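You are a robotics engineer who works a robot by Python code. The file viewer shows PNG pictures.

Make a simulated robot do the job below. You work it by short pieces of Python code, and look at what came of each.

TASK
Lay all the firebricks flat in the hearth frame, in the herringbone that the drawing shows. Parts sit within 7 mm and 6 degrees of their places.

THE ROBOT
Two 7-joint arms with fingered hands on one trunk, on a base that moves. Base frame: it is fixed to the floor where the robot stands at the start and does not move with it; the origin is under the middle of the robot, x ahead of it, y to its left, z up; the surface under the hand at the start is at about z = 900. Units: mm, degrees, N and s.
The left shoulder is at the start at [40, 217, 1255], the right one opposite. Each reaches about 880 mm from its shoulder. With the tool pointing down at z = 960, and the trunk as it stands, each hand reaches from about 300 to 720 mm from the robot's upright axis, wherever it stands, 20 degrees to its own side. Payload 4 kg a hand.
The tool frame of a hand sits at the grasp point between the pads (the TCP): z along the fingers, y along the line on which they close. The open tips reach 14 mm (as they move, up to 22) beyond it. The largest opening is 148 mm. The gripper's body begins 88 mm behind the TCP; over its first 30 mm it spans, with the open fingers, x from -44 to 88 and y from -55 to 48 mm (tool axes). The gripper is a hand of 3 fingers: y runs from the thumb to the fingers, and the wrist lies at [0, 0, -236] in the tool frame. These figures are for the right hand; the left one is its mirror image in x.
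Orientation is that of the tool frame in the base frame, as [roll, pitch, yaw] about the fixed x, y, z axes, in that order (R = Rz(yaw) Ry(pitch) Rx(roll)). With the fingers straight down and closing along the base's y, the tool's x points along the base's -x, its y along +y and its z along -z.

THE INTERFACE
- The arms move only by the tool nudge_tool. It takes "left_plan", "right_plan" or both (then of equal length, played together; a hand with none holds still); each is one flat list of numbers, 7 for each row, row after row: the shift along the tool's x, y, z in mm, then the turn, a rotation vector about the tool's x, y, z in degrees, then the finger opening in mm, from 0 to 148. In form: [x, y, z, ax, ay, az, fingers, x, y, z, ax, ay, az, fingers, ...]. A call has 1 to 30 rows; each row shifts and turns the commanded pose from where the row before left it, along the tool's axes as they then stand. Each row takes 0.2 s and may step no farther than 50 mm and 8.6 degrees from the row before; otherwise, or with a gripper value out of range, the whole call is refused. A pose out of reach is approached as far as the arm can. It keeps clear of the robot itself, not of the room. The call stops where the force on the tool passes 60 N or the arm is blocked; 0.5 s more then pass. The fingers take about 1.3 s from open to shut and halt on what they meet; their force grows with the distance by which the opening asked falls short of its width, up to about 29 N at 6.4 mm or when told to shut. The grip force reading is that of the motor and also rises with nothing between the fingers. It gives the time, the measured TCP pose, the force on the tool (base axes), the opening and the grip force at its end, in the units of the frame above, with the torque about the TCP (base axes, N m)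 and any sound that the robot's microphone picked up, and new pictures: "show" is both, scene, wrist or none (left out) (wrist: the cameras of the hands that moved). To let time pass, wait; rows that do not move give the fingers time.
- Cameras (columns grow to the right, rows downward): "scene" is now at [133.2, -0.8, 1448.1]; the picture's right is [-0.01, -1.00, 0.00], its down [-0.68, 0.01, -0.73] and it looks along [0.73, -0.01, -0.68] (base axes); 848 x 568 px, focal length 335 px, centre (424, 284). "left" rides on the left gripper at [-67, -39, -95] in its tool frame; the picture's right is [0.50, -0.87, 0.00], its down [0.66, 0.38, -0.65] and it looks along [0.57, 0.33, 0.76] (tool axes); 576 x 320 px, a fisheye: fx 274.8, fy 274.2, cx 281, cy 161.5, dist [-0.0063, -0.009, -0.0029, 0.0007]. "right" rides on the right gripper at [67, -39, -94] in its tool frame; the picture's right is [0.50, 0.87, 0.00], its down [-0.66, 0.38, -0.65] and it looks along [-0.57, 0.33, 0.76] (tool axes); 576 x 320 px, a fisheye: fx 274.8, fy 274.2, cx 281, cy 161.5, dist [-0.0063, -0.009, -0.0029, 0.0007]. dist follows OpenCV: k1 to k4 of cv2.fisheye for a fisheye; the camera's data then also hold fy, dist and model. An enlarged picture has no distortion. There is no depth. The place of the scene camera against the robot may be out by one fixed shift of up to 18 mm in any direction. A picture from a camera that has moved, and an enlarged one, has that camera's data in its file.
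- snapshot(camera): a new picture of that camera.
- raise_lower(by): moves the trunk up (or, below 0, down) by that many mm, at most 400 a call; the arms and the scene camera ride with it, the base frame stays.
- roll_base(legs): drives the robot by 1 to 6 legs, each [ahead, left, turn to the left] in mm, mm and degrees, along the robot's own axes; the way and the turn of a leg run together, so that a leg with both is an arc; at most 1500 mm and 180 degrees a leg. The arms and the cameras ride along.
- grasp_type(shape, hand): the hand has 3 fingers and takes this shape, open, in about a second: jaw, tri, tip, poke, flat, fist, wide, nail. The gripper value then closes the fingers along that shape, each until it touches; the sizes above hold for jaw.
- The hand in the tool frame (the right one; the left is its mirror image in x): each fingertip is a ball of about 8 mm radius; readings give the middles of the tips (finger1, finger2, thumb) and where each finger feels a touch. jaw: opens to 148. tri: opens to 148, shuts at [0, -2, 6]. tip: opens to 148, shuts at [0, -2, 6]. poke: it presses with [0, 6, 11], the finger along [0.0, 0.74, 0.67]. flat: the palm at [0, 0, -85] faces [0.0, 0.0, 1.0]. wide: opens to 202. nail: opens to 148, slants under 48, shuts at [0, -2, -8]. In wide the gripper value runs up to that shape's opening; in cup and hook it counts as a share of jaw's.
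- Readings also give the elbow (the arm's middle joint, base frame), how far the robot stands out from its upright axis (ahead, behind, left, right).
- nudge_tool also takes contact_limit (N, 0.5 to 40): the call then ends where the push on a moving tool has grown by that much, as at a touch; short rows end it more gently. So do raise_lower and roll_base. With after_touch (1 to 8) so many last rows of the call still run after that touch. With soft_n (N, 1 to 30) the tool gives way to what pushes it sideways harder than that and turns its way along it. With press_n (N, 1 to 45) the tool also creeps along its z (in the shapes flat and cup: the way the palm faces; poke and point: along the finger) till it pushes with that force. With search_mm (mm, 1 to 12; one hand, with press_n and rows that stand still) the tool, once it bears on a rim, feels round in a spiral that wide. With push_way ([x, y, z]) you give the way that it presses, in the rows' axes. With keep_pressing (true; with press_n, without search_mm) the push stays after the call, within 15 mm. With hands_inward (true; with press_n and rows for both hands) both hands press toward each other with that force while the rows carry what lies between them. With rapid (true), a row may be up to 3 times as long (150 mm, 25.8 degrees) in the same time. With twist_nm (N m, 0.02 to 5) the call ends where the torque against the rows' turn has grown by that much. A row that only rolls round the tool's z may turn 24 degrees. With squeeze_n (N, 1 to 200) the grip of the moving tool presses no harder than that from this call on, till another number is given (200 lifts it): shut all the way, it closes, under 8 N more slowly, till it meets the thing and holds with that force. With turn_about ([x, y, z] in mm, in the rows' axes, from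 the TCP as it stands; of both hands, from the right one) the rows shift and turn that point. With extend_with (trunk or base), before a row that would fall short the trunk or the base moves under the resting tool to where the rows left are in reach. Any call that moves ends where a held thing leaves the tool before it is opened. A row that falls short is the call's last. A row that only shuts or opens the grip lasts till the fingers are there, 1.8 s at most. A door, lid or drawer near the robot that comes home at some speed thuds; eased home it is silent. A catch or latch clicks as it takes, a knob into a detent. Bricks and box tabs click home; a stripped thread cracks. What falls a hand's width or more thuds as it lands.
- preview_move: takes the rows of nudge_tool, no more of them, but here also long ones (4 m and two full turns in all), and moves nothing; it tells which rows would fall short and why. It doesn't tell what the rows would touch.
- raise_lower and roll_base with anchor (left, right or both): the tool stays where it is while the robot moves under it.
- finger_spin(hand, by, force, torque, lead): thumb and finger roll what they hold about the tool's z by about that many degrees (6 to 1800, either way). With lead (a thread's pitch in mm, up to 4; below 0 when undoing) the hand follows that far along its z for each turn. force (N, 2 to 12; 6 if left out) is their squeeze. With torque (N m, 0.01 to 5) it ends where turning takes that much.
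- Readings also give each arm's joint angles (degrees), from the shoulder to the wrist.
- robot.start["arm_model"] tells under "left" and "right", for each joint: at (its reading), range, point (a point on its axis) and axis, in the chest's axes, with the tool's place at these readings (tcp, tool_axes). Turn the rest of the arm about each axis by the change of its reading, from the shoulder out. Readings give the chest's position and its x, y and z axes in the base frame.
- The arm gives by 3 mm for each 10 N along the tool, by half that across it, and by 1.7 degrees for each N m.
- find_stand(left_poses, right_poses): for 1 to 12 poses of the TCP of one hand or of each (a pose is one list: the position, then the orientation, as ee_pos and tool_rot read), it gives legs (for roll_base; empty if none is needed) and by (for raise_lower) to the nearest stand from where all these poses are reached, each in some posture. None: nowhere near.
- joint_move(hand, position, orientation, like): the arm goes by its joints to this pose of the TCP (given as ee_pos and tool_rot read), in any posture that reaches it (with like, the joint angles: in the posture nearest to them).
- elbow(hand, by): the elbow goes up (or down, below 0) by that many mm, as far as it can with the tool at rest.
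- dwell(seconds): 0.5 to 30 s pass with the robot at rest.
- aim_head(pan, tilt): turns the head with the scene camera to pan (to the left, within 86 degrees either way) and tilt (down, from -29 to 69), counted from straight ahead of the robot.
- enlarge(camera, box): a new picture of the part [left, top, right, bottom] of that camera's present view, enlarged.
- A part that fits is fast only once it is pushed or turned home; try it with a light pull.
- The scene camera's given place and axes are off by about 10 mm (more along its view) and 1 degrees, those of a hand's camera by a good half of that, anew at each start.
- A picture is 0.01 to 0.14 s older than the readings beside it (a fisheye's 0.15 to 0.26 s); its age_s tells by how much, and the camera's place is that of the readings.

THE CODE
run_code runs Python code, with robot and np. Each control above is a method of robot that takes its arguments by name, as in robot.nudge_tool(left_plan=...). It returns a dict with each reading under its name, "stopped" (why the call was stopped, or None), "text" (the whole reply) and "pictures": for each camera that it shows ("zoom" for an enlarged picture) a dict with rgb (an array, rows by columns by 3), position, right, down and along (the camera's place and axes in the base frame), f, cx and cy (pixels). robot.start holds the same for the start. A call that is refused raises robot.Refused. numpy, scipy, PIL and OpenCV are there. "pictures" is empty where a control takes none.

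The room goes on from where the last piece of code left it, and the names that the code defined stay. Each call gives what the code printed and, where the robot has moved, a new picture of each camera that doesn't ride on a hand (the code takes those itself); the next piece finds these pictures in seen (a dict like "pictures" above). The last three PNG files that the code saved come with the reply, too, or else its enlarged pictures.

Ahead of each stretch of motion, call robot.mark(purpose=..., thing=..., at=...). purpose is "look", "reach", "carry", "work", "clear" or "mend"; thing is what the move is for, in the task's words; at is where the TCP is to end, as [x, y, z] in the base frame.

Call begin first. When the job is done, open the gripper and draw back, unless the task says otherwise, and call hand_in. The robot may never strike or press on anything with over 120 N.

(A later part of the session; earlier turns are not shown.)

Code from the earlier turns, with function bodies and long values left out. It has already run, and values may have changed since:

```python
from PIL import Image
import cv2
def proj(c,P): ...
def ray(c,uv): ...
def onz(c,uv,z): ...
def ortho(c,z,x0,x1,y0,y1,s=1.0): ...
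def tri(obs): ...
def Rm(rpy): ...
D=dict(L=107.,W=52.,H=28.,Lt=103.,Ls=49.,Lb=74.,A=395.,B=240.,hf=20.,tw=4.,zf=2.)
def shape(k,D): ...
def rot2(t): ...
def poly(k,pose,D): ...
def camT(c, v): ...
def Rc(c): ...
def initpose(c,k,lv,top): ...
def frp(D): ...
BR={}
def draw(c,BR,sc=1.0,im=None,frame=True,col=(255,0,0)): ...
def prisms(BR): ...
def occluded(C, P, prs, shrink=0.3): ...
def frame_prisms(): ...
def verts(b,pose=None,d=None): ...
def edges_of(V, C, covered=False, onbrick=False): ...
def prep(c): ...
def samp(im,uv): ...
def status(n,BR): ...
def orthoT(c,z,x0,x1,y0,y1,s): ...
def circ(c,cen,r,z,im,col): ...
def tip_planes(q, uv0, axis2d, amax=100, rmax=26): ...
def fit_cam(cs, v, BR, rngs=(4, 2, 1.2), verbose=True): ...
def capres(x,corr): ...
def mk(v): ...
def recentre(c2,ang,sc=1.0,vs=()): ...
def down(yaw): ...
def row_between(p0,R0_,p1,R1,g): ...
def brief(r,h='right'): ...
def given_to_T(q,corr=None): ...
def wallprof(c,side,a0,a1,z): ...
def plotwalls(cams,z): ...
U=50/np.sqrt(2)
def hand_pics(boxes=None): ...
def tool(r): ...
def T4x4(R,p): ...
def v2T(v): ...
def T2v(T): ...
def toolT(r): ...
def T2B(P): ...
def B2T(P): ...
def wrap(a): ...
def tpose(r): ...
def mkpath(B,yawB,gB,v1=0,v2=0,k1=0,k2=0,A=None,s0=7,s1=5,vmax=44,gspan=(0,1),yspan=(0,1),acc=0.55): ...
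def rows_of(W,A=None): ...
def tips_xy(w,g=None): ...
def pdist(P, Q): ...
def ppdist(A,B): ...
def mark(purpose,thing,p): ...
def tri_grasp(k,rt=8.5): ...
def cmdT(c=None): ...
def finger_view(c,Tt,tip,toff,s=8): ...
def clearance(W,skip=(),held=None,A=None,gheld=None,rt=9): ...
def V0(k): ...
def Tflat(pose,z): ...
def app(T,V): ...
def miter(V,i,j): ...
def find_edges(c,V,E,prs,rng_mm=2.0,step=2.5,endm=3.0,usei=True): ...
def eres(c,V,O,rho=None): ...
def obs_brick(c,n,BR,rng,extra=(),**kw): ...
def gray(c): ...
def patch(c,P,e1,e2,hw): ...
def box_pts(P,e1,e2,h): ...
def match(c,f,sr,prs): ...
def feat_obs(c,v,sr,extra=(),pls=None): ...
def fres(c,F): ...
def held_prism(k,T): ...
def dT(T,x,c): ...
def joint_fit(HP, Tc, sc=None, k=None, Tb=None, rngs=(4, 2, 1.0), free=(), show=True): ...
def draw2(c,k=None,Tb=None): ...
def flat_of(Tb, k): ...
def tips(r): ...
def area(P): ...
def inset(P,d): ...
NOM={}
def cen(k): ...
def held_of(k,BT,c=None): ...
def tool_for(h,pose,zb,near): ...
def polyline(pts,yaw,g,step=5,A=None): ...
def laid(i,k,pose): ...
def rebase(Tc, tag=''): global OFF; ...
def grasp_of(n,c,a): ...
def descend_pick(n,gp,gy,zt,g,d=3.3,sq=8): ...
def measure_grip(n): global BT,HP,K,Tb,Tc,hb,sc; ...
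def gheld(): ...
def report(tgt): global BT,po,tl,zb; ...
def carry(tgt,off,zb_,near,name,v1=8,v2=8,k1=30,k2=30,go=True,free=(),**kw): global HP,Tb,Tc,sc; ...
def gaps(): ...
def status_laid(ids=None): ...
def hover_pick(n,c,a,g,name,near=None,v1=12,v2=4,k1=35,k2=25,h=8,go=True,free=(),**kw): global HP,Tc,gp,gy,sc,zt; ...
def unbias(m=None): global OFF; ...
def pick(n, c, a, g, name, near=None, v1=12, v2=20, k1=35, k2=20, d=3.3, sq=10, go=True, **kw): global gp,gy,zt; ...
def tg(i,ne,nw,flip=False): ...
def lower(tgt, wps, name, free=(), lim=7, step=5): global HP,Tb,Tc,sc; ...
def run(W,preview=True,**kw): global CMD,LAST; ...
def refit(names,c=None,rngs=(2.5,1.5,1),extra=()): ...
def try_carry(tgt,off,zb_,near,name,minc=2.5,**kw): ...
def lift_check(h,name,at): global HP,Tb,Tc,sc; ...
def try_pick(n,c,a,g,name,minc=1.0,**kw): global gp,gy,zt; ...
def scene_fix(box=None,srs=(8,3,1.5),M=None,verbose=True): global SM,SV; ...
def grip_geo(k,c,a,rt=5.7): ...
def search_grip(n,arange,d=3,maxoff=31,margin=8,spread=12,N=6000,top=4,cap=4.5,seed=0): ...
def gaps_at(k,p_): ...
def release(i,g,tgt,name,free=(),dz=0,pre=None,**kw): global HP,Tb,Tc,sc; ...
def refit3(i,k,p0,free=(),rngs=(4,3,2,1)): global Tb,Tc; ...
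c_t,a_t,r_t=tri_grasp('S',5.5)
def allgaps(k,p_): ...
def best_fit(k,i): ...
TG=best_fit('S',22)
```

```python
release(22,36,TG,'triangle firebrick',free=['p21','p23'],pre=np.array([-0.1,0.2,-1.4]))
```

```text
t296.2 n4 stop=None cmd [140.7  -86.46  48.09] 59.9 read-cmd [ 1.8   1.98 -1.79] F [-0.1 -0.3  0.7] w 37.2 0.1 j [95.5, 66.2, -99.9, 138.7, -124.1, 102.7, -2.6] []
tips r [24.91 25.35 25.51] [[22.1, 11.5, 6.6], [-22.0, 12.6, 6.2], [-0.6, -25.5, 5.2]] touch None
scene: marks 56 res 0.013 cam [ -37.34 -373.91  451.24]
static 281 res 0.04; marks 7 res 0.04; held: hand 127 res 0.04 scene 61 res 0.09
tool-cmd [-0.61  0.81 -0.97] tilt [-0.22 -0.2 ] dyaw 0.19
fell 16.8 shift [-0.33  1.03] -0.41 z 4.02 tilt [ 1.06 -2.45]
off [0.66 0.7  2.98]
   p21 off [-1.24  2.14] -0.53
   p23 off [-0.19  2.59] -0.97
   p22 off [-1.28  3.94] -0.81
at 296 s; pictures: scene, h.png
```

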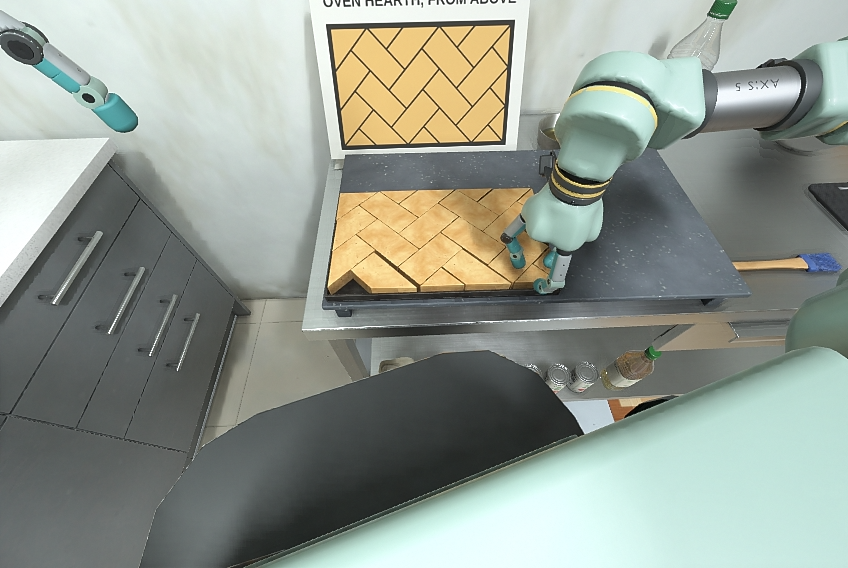

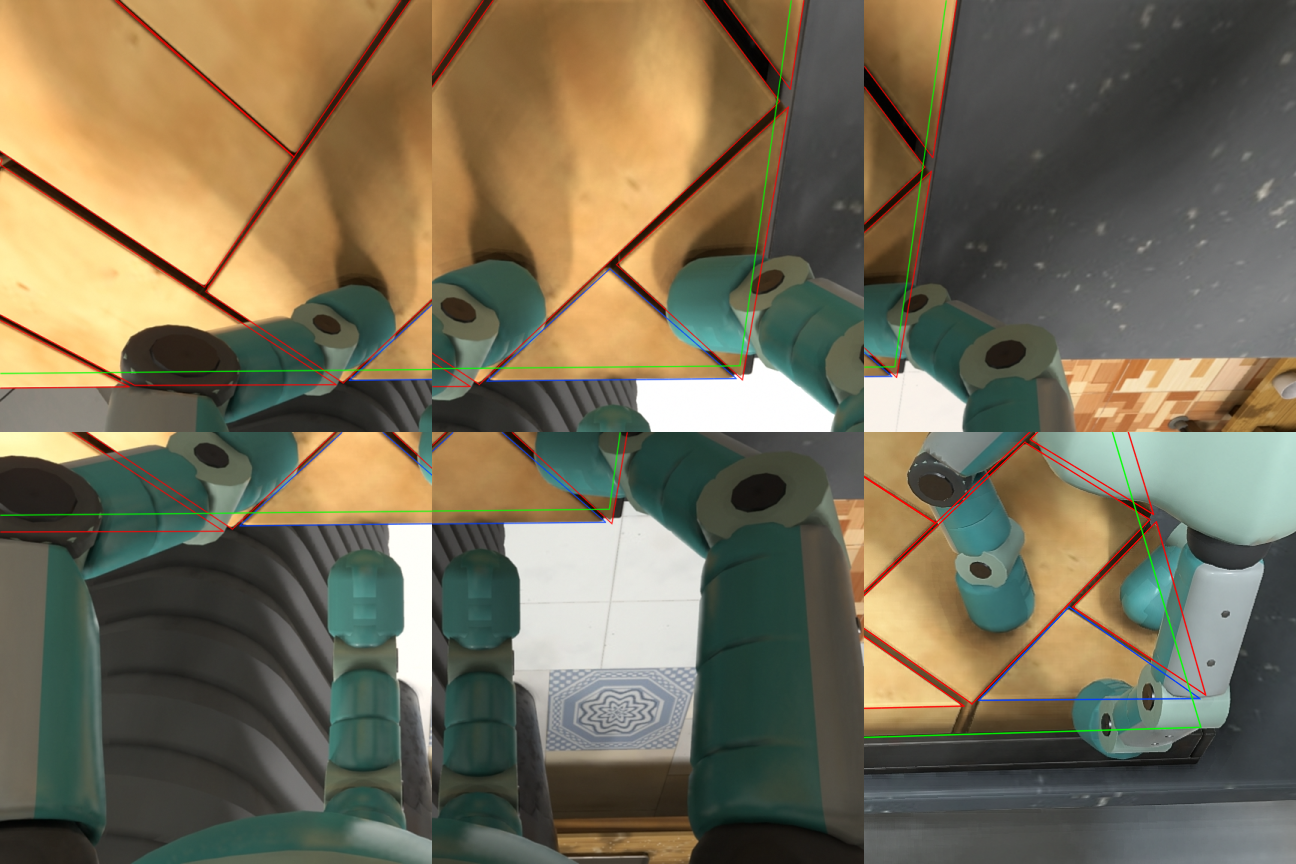

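```python
OFFM=np.array([1.0,1.6,1.4])
print(try_pick('S3l',c_t,-75,43,'triangle firebrick',near=50,k1=22,k2=26,v1=12,v2=26,d=1.8,sq=8))
```

```text
14 yaw 50.2 [(4.5, 'tip-p21'), (14.0, 'tip-p21'), (21.4, 'tip-p21'), (25.2, 'tip-p21'), (27.7, 'tip-p21'), (29.3, 'tip-p13'), (29.8, 'tip-p8'), (31.2, 'tip-p8'), (33.6, 'tip-S3l'), (26.2, 'tip-S3l'), (22.1, 'tip-S3l'), (11.5, 'tip-S3l'), (6.3, 'tip-S3l'), (5.8, 'tip-S3l')] at grip: others [(64.1, 'tip-fr')] own [14.8 15.2 14.8]
t299.4 n14 stop=None cmd [252.29 179.14  28.94] 50.2 read-cmd [ 1.5   2.31 -1.14] F [ 0.2  0.7 -0.6] w 44.7 0.0 j [93.6, 55.7, -103.0, 69.4, -114.1, 97.4, -50.1] []
t300.9 n1 stop=None cmd [252.29 179.14  28.94] 50.2 read-cmd [ 1.85  2.21 -1.54] F [-0.3 -0.6 -0.1] w 27.7 5.9 j [93.6, 55.7, -103.0, 69.4, -114.1, 97.4, -50.0] []
tips r [20.68 19.64 20.5 ] [[17.7, 10.7, 5.8], [-17.4, 9.1, 4.8], [0.4, -20.5, 4.6]] touch [[12.5, 9.5, 6.4], [-12.2, 7.6, 5.1], [-1.9, -14.0, 4.7]]
scene: marks 78 res 0.017 cam [ -37.1  -372.88  452.23]
static 94 res 0.08; marks 7 res 0.13; held: hand 197 res 0.06 scene 118 res 0.10
tool-cmd [ 0.32 -1.51  0.75] tilt [-0.32  0.31] dyaw 0.39
brick moved [ 0.   -1.67] 0.53 z 0.95 tilt [-0.28 -2.32] depth 2.0
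off [1.32 0.09 2.15]
True
at 301 s; pictures: scene, h.png
```

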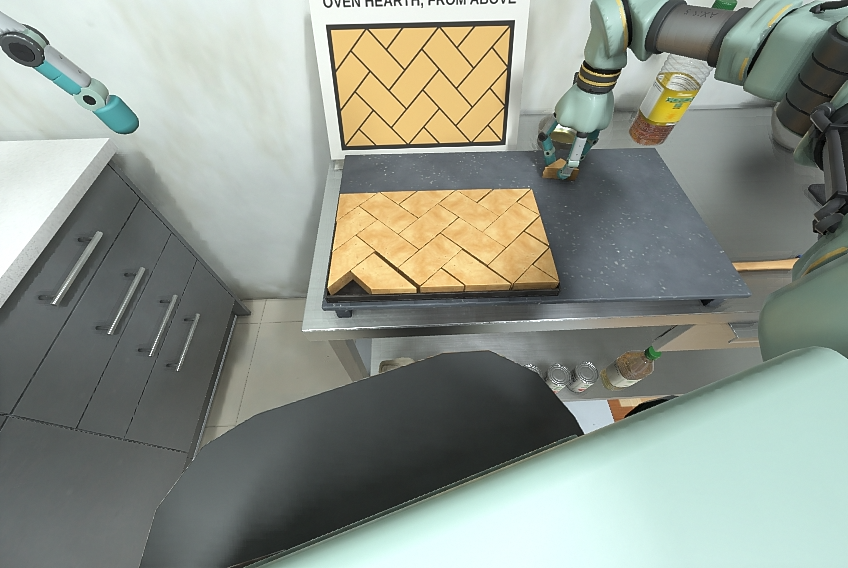

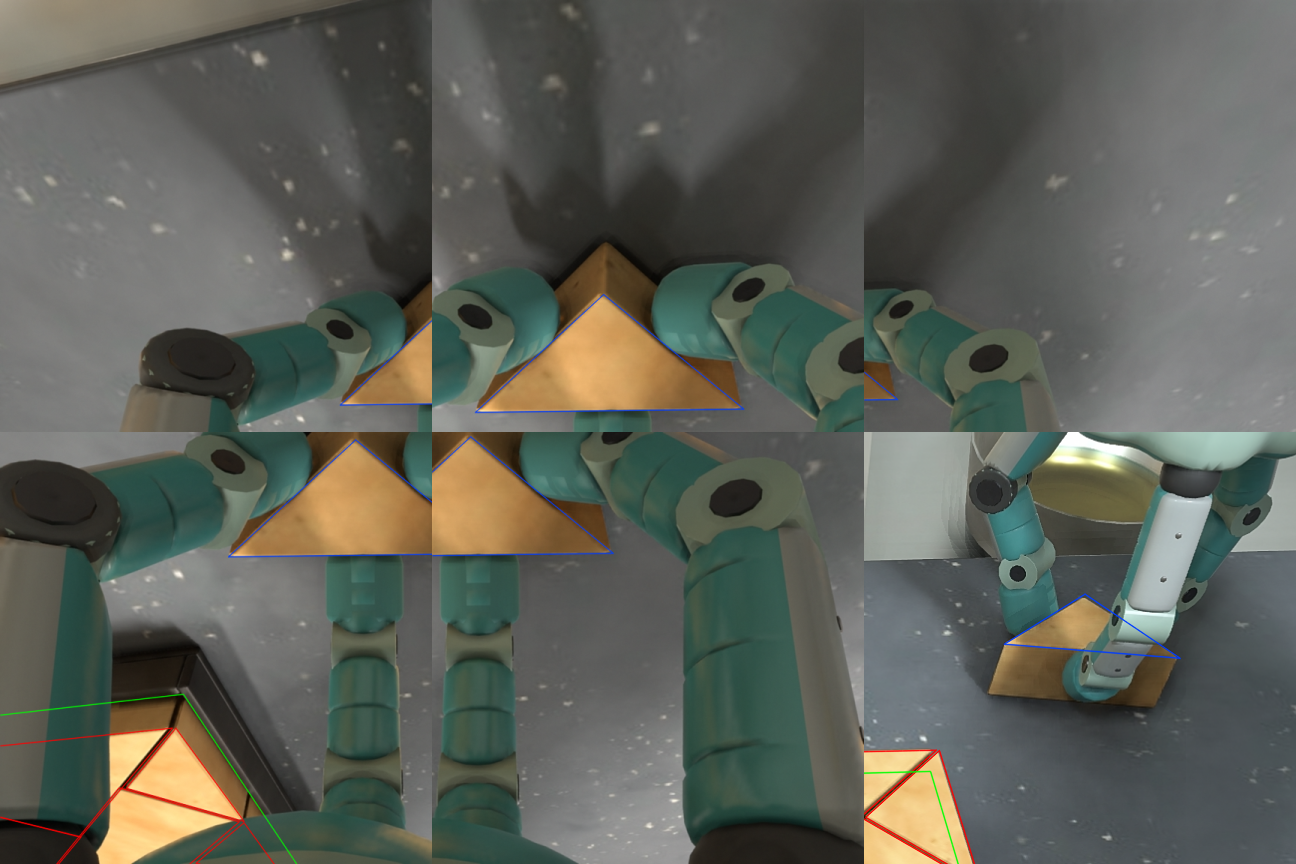

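```python
refit(['p15','p16','p22','p23','p19','p10','p18']);status_laid([15,16,22,23,19,10,18])
for o in[(-0.9,-2.5),(-1.5,-2.5),(0.5,1.5),(1.3,2.6)]: print(o,gaps_at('S',NOM[17]+np.r_[o,np.radians(-0.5)]))
print('p16',{k_:v for k_,v in gaps_at('B',BR['p16']['pose']).items()})
TG=NOM[17]+np.r_[1.3,2.6,np.radians(-0.3)];o1=np.array([-2.9,-5.3])
unbias(np.array([0.6,0.8,2.6]))
print(try_carry(TG,o1,35.5,60,'triangle firebrick',v1=32,v2=8,k1=30,k2=32,free=['p15','p16']))
```

```text
p15 156 res 0.06 moved [ 0.13 -0.11] 0.01
p16 177 res 0.05 moved [ 0.13 -0.07] 0.02
p22 94 res 0.05 moved [ 0.19 -0.3 ] 0.58
p23 94 res 0.06 moved [-0.06 -0.12] -0.13
p19 106 res 0.02 moved [-0.   -0.06] -0.0
p10 114 res 0.04 moved [0.05 0.01] 0.03
p18 126 res 0.04 moved [ 0.04 -0.11] 0.16
   p10 off [1.04 2.9 ] -0.35
   p15 off [1.09 3.81] 0.29
   p18 off [0.17 3.27] -0.73
   p16 off [-2.82  0.65] -0.99
   p19 off [-2.47  1.88] 0.04
   p23 off [-0.25  2.47] -1.09
   p22 off [-1.09  3.64] -0.23
(-0.9, -2.5) {'p15': 3.87, 'p16': 2.54, 'L': 0.5, 'F': -2.08}
(-1.5, -2.5) {'p15': 3.45, 'p16': 2.97, 'L': -0.1, 'F': -2.08}
(0.5, 1.5) {'p15': 2.0, 'p16': -1.26, 'L': 1.9, 'F': 1.92}
(1.3, 2.6) {'p15': 1.77, 'p16': -2.6, 'L': 2.7, 'F': 3.02}
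p16 {'p10': 5.23, 'p15': 0.46, 'p18': 6.05, 'p16': -48.45, 'p19': 4.88, 'F': 0.41}
17 yaw 59.5 [(69.2, 'brick-fr'), (69.2, 'brick-fr'), (58.8, 'brick-fr'), (40.8, 'brick-p7'), (25.5, 'brick-p7'), (25.2, 'brick-p7'), (28.3, 'brick-p7'), (30.5, 'brick-p13'), (32.0, 'brick-p11'), (32.8, 'brick-p11'), (32.5, 'brick-p10'), (31.2, 'brick-p10'), (29.1, 'brick-p10'), (26.1, 'brick-p16'), (21.9, 'brick-p16'), (14.6, 'brick-p16'), (6.9, 'brick-p16')]
t305.7 n17 stop=None cmd [-142.91  -93.43   64.67] 59.5 read-cmd [ 4.19 -0.09 -0.97] F [ 0.9 -0.2 -0.8] w 27.1 7.7 j [92.4, 16.6, -92.0, 112.6, -122.4, 106.6, 19.2] []
tips r [20.22 19.64 20.5 ] [[17.4, 10.3, 5.1], [-17.4, 9.1, 4.8], [0.4, -20.5, 4.6]] touch [[11.9, 8.9, 5.1], [-12.3, 6.8, 4.8], [-1.1, -14.9, 4.9]]
scene: marks 60 res 0.018 cam [ -39.61 -373.43  452.31]
static 353 res 0.05; marks 0; held: hand 181 res 0.07 scene 90 res 0.09
tool-cmd [0.54 0.51 1.47] tilt [-0.34 -0.35] dyaw 0.38
brick-target [-2.28 -4.92] -0.29 bottom 37.74 tilt [-0.68 -1.2 ] slip [ 0.05  0.15 -0.75] tcp z 66.14
off [1.14 1.31 4.07]
gaps {'p15': 3.59, 'p16': 2.47, 'L': 0.49, 'F': -1.95}
   p15 off [1.05 3.74] 0.37
   p16 off [-2.79  0.62] -0.97
True
at 306 s; pictures: scene, h.png
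```

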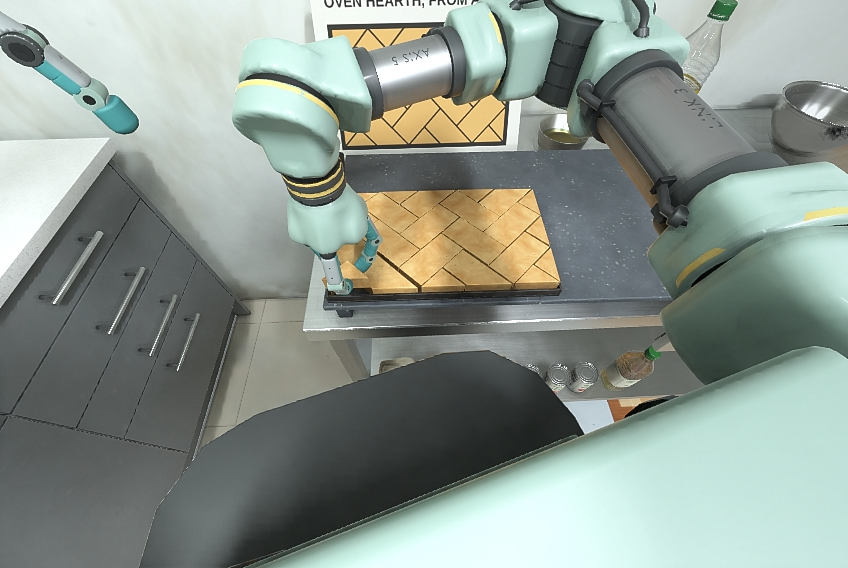

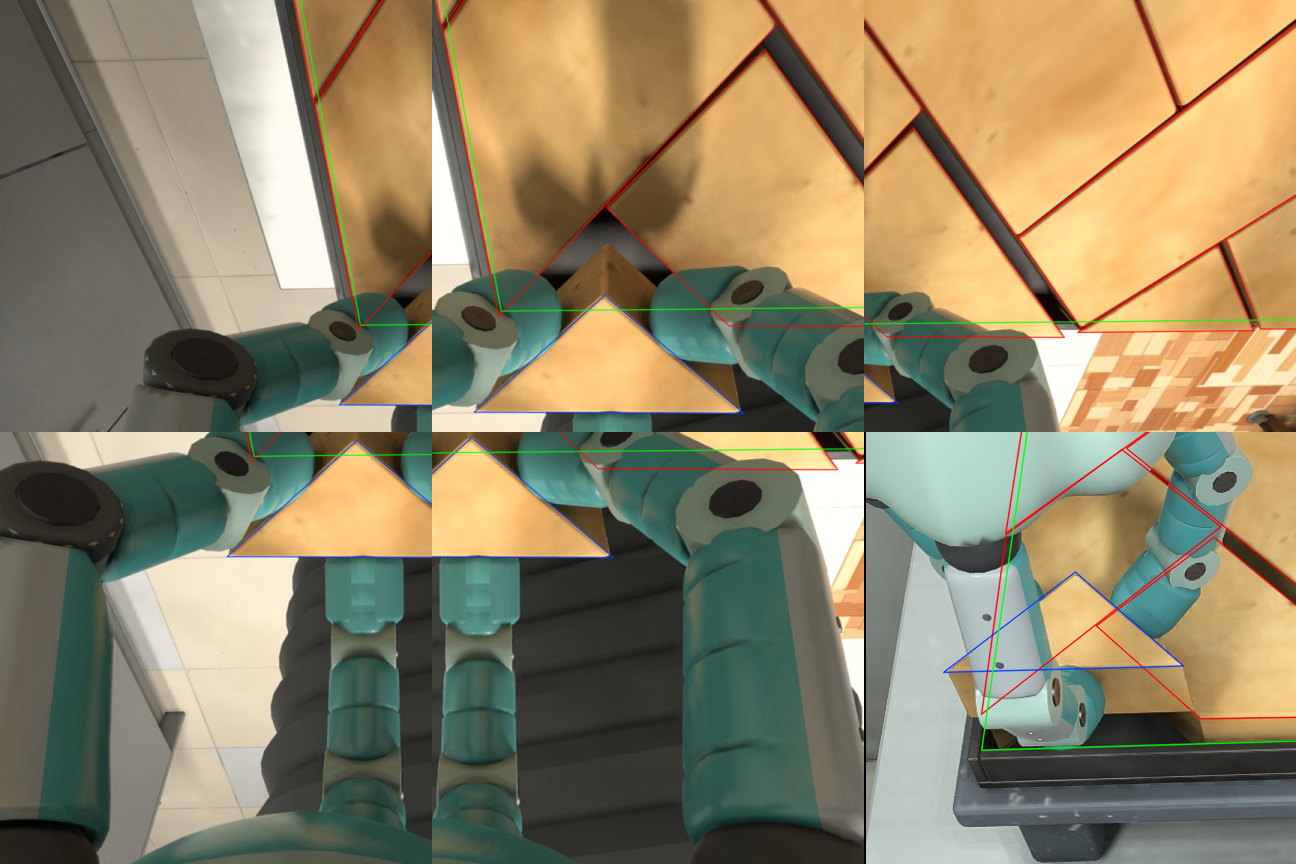

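```python
lower(TG,[([-2.6,-5.0],62),([-2.6,-5.0],53),([-2.0,-3.4],49.6),([0.4,0.6],49.0)],'triangle firebrick',free=['p15','p16'],lim=7,step=4)
```

```text
t307.9 n8 stop=None cmd [-139.72  -87.41   49.  ] 59.8 read-cmd [ 0.95  0.56 -2.8 ] F [-0.2 -0.7 -1.4] w 27.1 8.1 j [90.6, 17.0, -93.3, 111.9, -123.8, 105.0, 18.9] []
tips r [20.22 19.64 20.5 ] [[17.4, 10.3, 5.1], [-17.4, 9.1, 4.8], [0.4, -20.5, 4.6]] touch [[12.4, 8.9, 4.0], [-12.2, 7.2, 5.6], [-0.9, -15.1, 5.0]]
scene: marks 60 res 0.018 cam [ -39.63 -373.62  452.35]
static 345 res 0.05; marks 0; held: hand 157 res 0.07 scene 88 res 0.06
tool-cmd [-0.77 -0.89 -0.64] tilt [-0.25 -0.24] dyaw 0.07
brick-target [-0.55 -0.43] -0.63 bottom 19.95 tilt [-0.47 -0.72] slip [-0.24 -0.07 -0.  ] tcp z 48.36
off [0.36 0.42 3.42]
gaps {'p15': 1.78, 'p16': 0.2, 'L': 2.15, 'F': 2.34}
   p15 off [0.71 4.13] 0.51
   p16 off [-1.61  2.17] -0.99
at 308 s; pictures: scene, h.png
```

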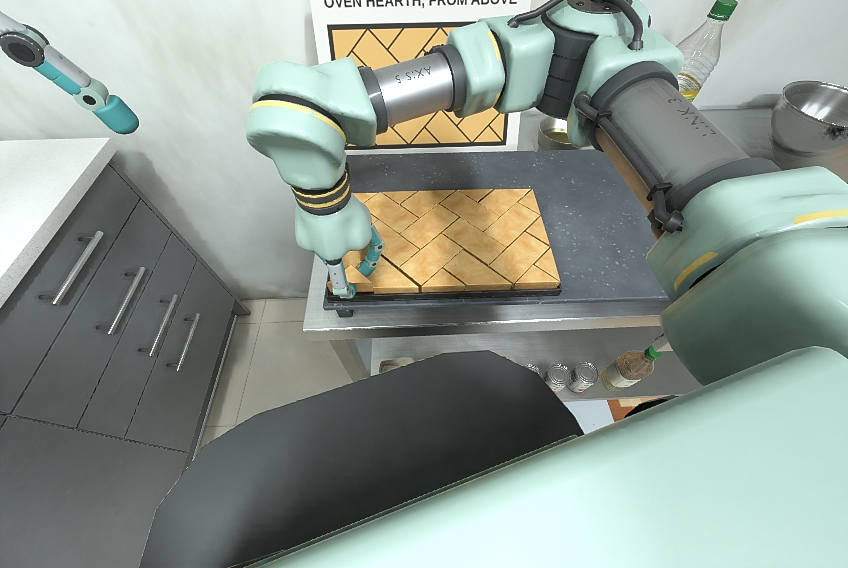

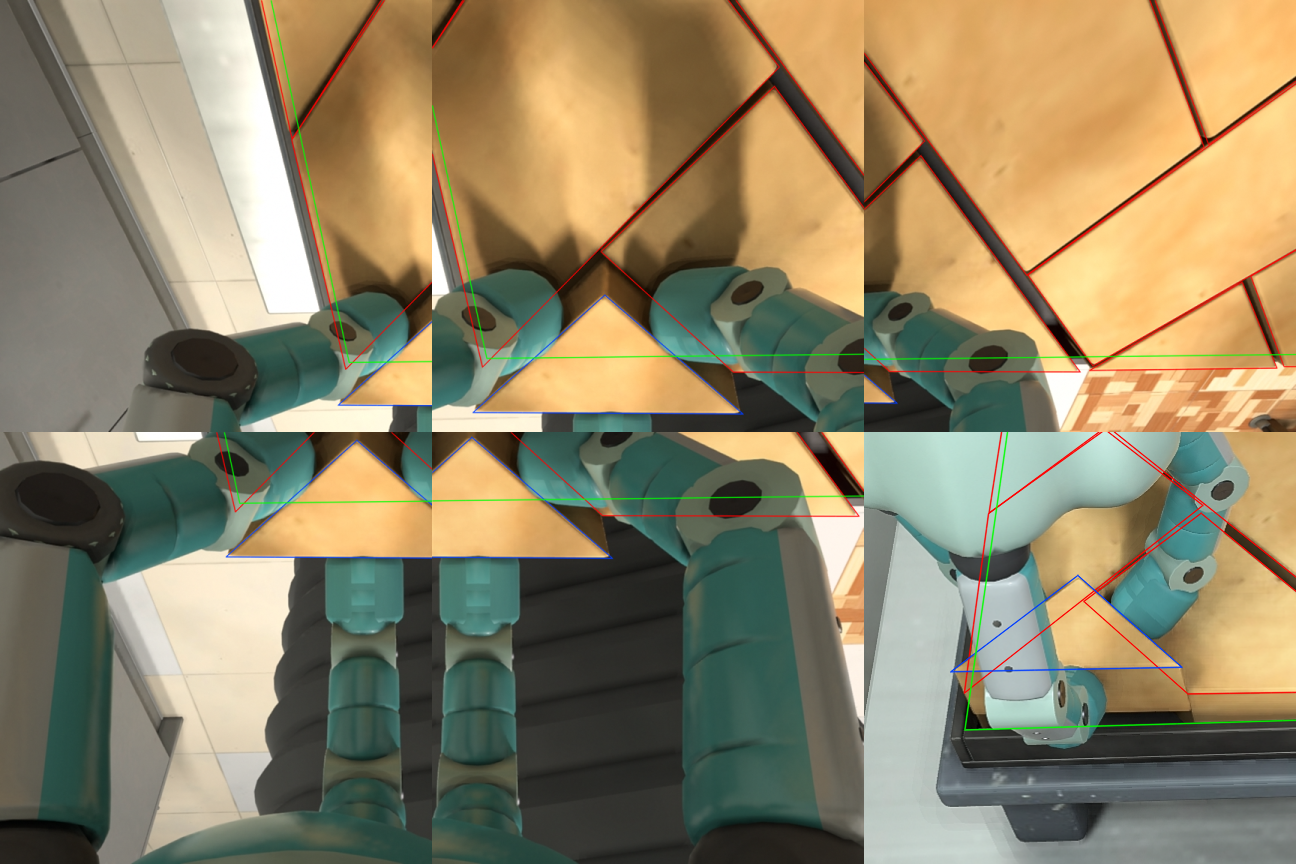

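```python
release(17,36,TG,'triangle firebrick',free=['p15','p16'],pre=np.array([0.1,0.6,-1.0]))
```

```text
t309.3 n4 stop=None cmd [-140.39  -87.69   47.36] 59.8 read-cmd [ 2.01  2.32 -1.26] F [-0.2 -0.4  0.2] w 36.3 0.1 j [90.6, 17.2, -93.5, 111.8, -123.9, 104.9, 18.7] []
tips r [24.94 25.65 25.5 ] [[21.4, 12.8, 5.6], [-22.4, 12.5, 6.5], [-0.1, -25.5, 5.4]] touch None
scene: marks 60 res 0.018 cam [ -39.51 -373.45  452.35]
static 371 res 0.06; marks 0; held: hand 131 res 0.03 scene 71 res 0.03
tool-cmd [0.87 1.96 0.2 ] tilt [-0.27 -0.55] dyaw -0.02
fell 14.8 shift [ 0.16 -0.22] 0.0 z 4.13 tilt [-0.26  0.23]
off [1.23 2.38 3.63]
   p15 off [0.83 4.22] 0.63
   p16 off [-0.68  3.04] -1.02
   p17 off [0.9  2.55] -0.93
at 309 s; pictures: scene, h.png
```

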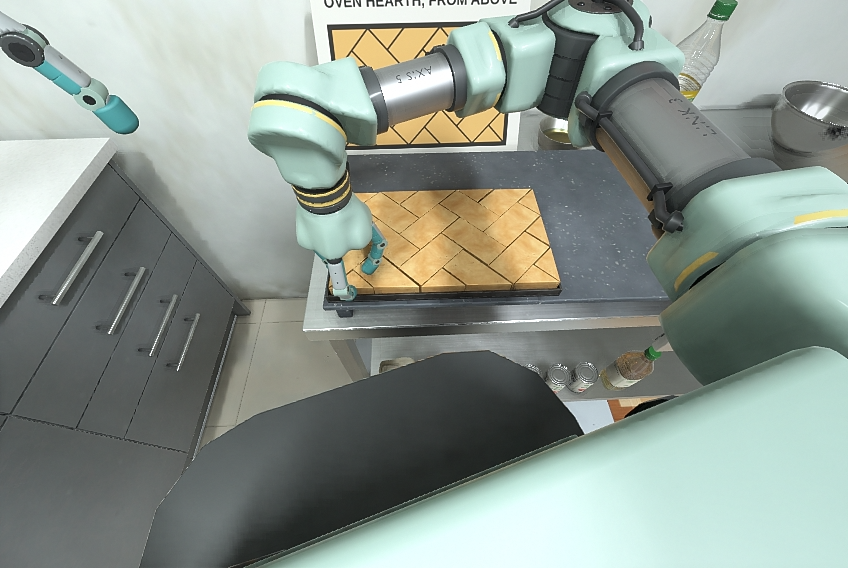

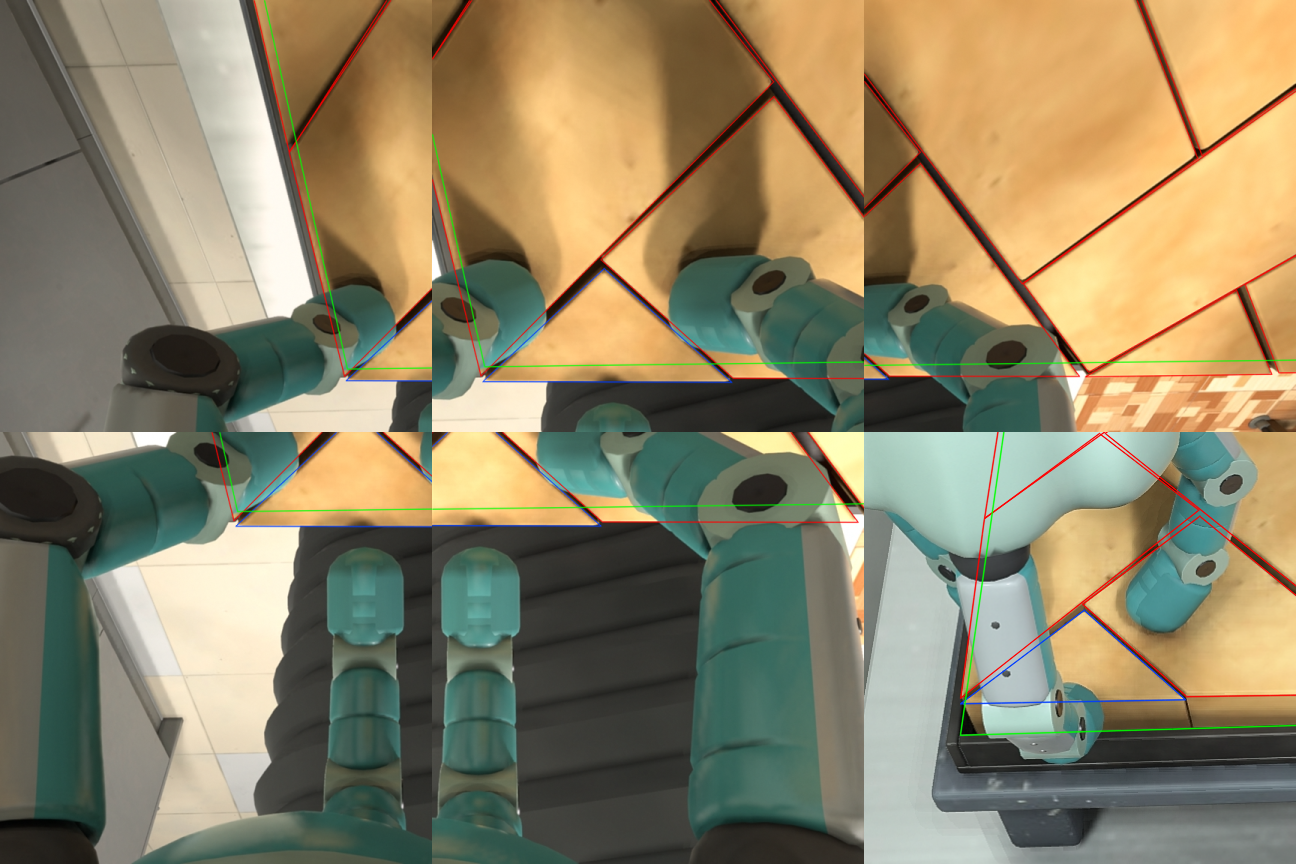

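```python
W=mkpath([300,-10,140],30,148,v1=16,k1=70,gspan=(0.15,0.85),yspan=(0.1,0.9),s1=8)
print(len(W),clearance(W)[:5])
mark('clear','firebricks',W[-1]['p']);r=run(W);tips(r)
sc=scene_fix()
ids=[f'p{i}' for i in range(1,24)];print(len([n for n in BR if BR[n].get('laid')]),[n for n in BR if not BR[n].get('laid')])
refit(ids,rngs=(1.5,1));
for n in ids:
    b=BR[n];i=int(n[1:]);c=cen(b['k']);p_=b['pose'].copy();t=NOM[i];da=wrap(np.degrees(p_[2]-t[2]))
    if b['k']=='F' and abs(da)>90: p_[2]+=np.pi;da=wrap(da+180)
    e=p_[:2]+rot2(p_[2])@c-t[:2]-rot2(t[2])@c
    print(n,b['k'],'centre %.1f mm  corner max %.1f mm  %.1f deg'%(np.linalg.norm(e),np.linalg.norm(poly(b['k'],p_,D)-poly(b['k'],t,D),axis=1).max(),da))
o=orthoT(sc,29.3,-195,195,-130,125,3.0).copy()
o2=o.copy()
for i in range(1,24):
    Q=poly(BR[f'p{i}']['k'],NOM[i],D);cv2.polylines(o2,[np.round(np.c_[(Q[:,0]+195)*3,(125-Q[:,1])*3]*16).astype(np.int32)],True,(0,80,255),1,cv2.LINE_AA,4)
Image.fromarray(o).save('final_top.png');Image.fromarray(o2).save('final_nom.png')
z=robot.enlarge(camera='scene',box=[300,0,600,320]);Image.fromarray(z['pictures']['zoom']['rgb']).save('final_zoom.png')
```

```text
16 [(6.6, 'tip-p15'), (18.9, 'tip-p15'), (35.3, 'tip-p15'), (49.7, 'tip-p16'), (59.8, 'tip-p16')]
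t313.9 n16 stop=None cmd [300. -10. 140.] 30.0 read-cmd [ 1.37  2.84 -3.3 ] F [-0.6 -0.4 -0.2] w 147.8 0.0 j [110.0, 83.9, -96.8, 115.3, -126.6, 125.7, -25.4] []
tips r [82.4  81.73 81.8 ] [[71.3, 41.3, 6.5], [-70.7, 41.0, 5.6], [-0.1, -81.8, 5.7]] touch None
scene: marks 80 res 0.016 cam [ -36.46 -374.13  452.34]
23 []
p1 142 res 0.05 moved [-0.28  0.46] 0.04
p2 142 res 0.09 moved [-0.24  0.17] 0.21
p3 94 res 0.02 moved [-0.15  0.36] -0.12
p4 157 res 0.04 moved [-0.45  0.68] 0.02
p5 59 res 0.01 moved [-0.48  0.51] -0.03
p6 67 res 0.02 moved [-0.21  0.72] -0.22
p7 98 res 0.04 moved [-0.59  0.68] 0.21
p8 94 res 0.06 moved [-0.35  0.34] 0.0
p9 94 res 0.02 moved [-0.13 -0.12] -0.1
p10 115 res 0.05 moved [0.01 0.08] 0.03
p11 158 res 0.12 moved [-0.34  0.23] 0.05
p12 120 res 0.03 moved [ 0.1  -0.03] 0.1
p13 88 res 0.01 moved [0.06 0.15] -0.05
p14 94 res 0.04 moved [0.02 0.08] 0.0
p15 125 res 0.05 moved [ 0.25 -0.35] -0.28
p16 141 res 0.04 moved [-0.01  0.13] -0.07
p17 109 res 0.02 moved [-0.02  0.16] 0.03
p18 133 res 0.05 moved [0.05 0.09] 0.02
p19 101 res 0.03 moved [0.02 0.07] -0.0
p20 136 res 0.03 moved [0.03 0.02] 0.0
p21 178 res 0.04 moved [0.07 0.07] -0.27
p22 94 res 0.04 moved [0.05 0.11] -0.01
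p23 94 res 0.05 moved [0.05 0.18] -0.05
p1 G centre 1.4 mm  corner max 1.4 mm  -0.1 deg
p2 F centre 1.6 mm  corner max 1.9 mm  0.3 deg
p3 S centre 1.4 mm  corner max 1.5 mm  0.2 deg
p4 A centre 1.7 mm  corner max 1.8 mm  -0.2 deg
p5 F centre 1.5 mm  corner max 1.6 mm  -0.2 deg
p6 S centre 1.6 mm  corner max 1.6 mm  0.0 deg
p7 A centre 0.3 mm  corner max 0.5 mm  -0.2 deg
p8 S centre 0.2 mm  corner max 0.3 mm  0.1 deg
p9 B centre 1.9 mm  corner max 2.1 mm  -0.5 deg
p10 F centre 3.2 mm  corner max 3.5 mm  -0.3 deg
p11 F centre 2.3 mm  corner max 2.3 mm  0.0 deg
p12 F centre 3.0 mm  corner max 3.2 mm  -0.2 deg
p13 F centre 1.9 mm  corner max 2.1 mm  -0.1 deg
p14 S centre 2.2 mm  corner max 2.2 mm  -0.0 deg
p15 B centre 4.0 mm  corner max 4.2 mm  0.3 deg
p16 B centre 3.2 mm  corner max 4.1 mm  -1.1 deg
p17 S centre 2.9 mm  corner max 3.3 mm  -0.9 deg
p18 F centre 3.4 mm  corner max 4.0 mm  -0.7 deg
p19 S centre 3.1 mm  corner max 3.1 mm  0.0 deg
p20 B centre 3.3 mm  corner max 3.5 mm  -0.4 deg
p21 F centre 2.5 mm  corner max 3.2 mm  -0.8 deg
p22 S centre 3.9 mm  corner max 4.0 mm  -0.2 deg
p23 S centre 2.7 mm  corner max 3.1 mm  -1.1 deg
at 314 s; pictures: scene, final_top.png, final_nom.png, final_zoom.png
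```

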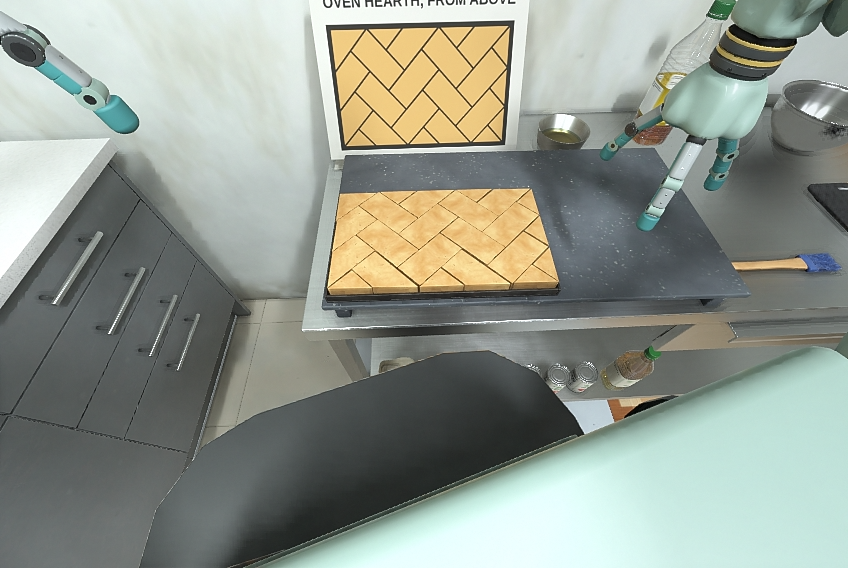

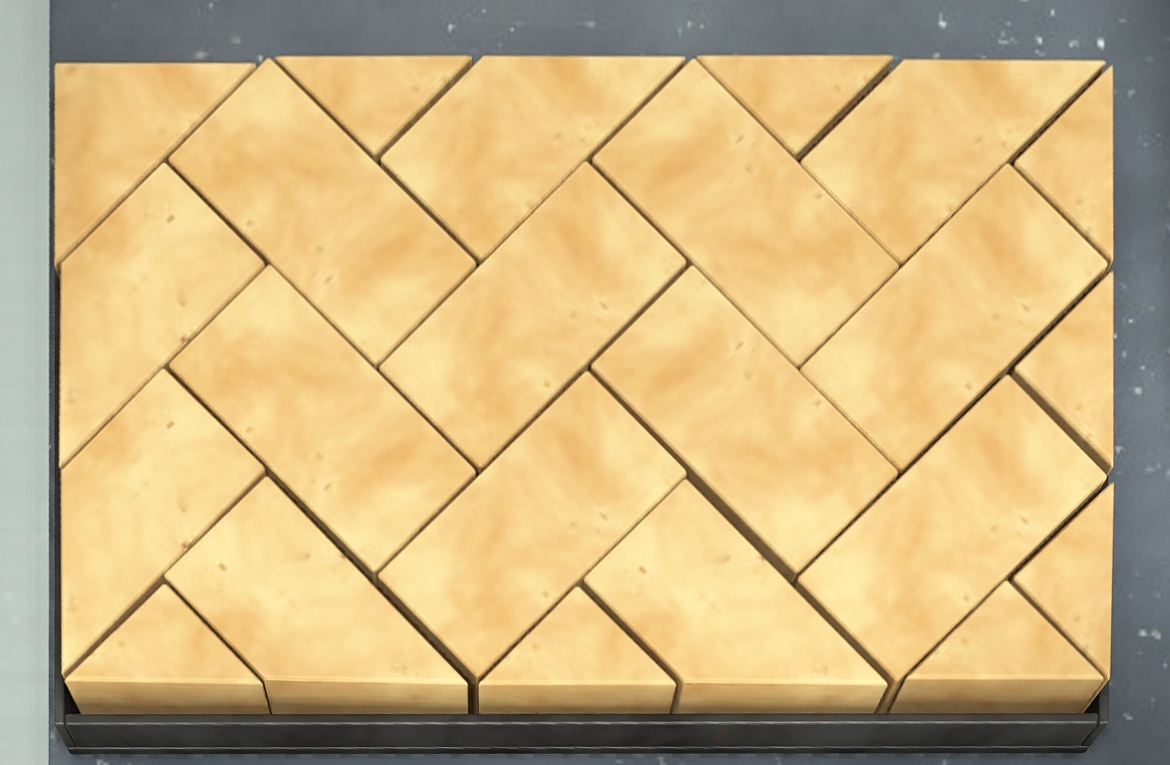

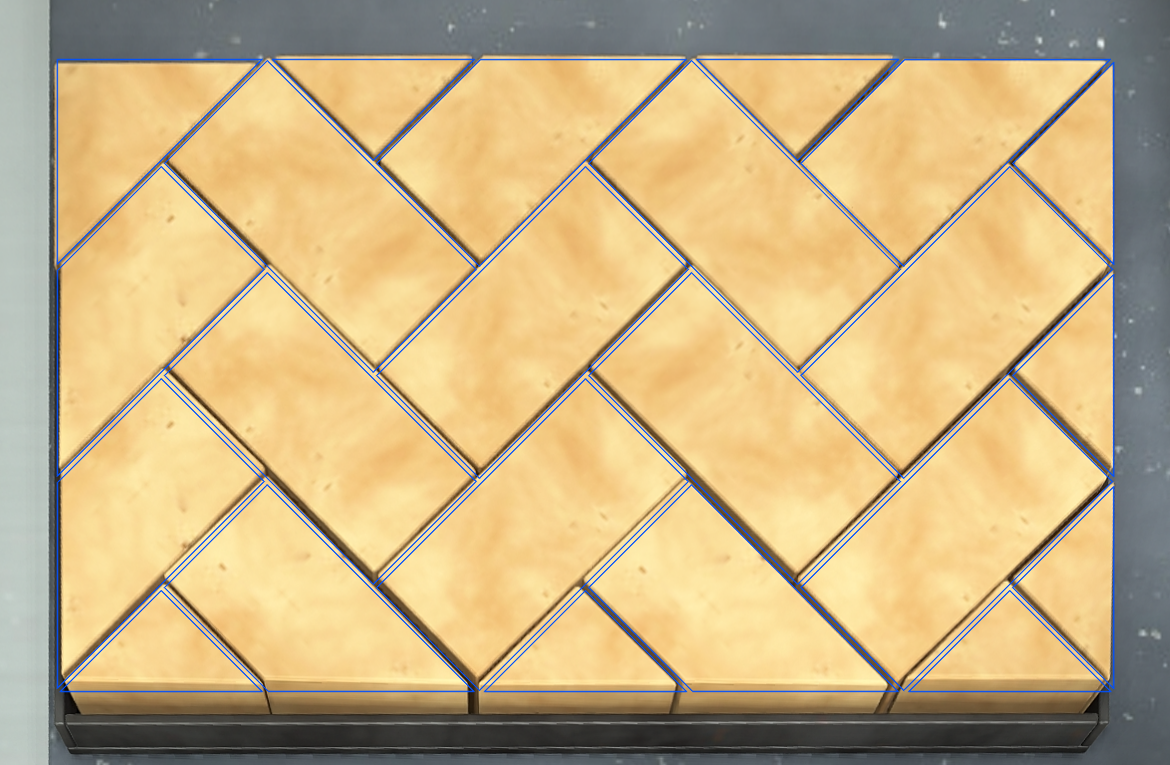

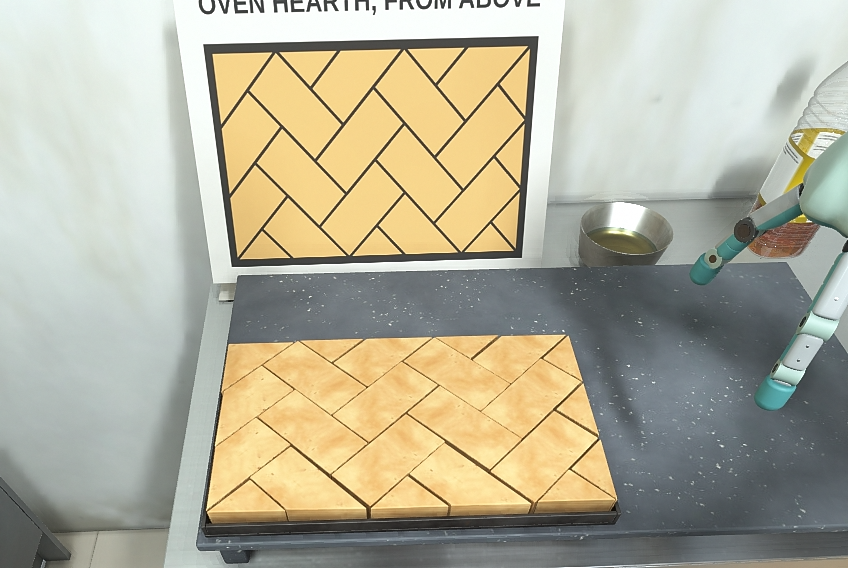

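```python
zz=z['pictures']['zoom']['rgb']
src_=np.float32([[211,53],[530,45],[517,251],[237,260]]);dst_=np.float32([[-5*U,3*U],[5*U,3*U],[5*U,-3*U],[-5*U,-3*U]])
px=lambda Q:np.c_[(Q[:,0]+195)*3,(125-Q[:,1])*3]
Hh=cv2.getPerspectiveTransform(src_,np.float32(px(dst_)));dr=cv2.warpPerspective(zz,Hh,(1170,750),flags=cv2.INTER_CUBIC)
for n in ids: cv2.polylines(dr,[np.round(px(poly(BR[n]['k'],BR[n]['pose'],D))*16).astype(np.int32)],True,(0,80,255),1,cv2.LINE_AA,4)
Image.fromarray(dr).save('vs_drawing.png')
```

```text
at 314 s; pictures: vs_drawing.png
```

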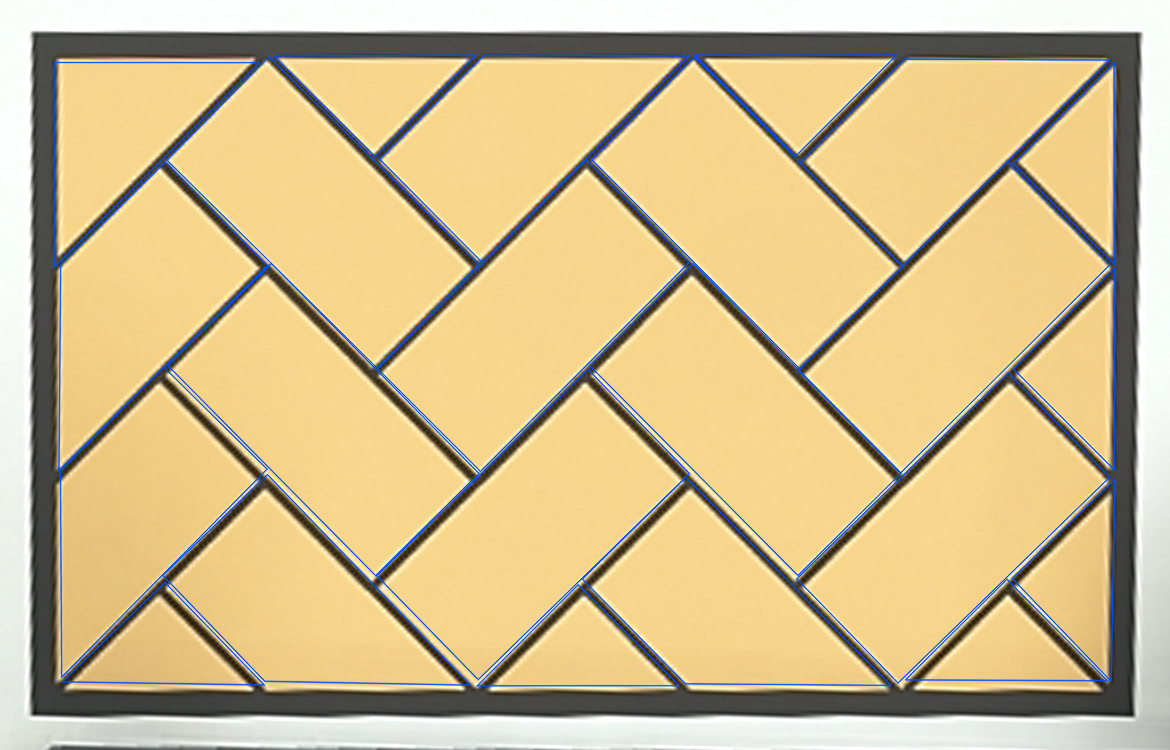

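Request:
hand_in()

```text
Handed in.
```

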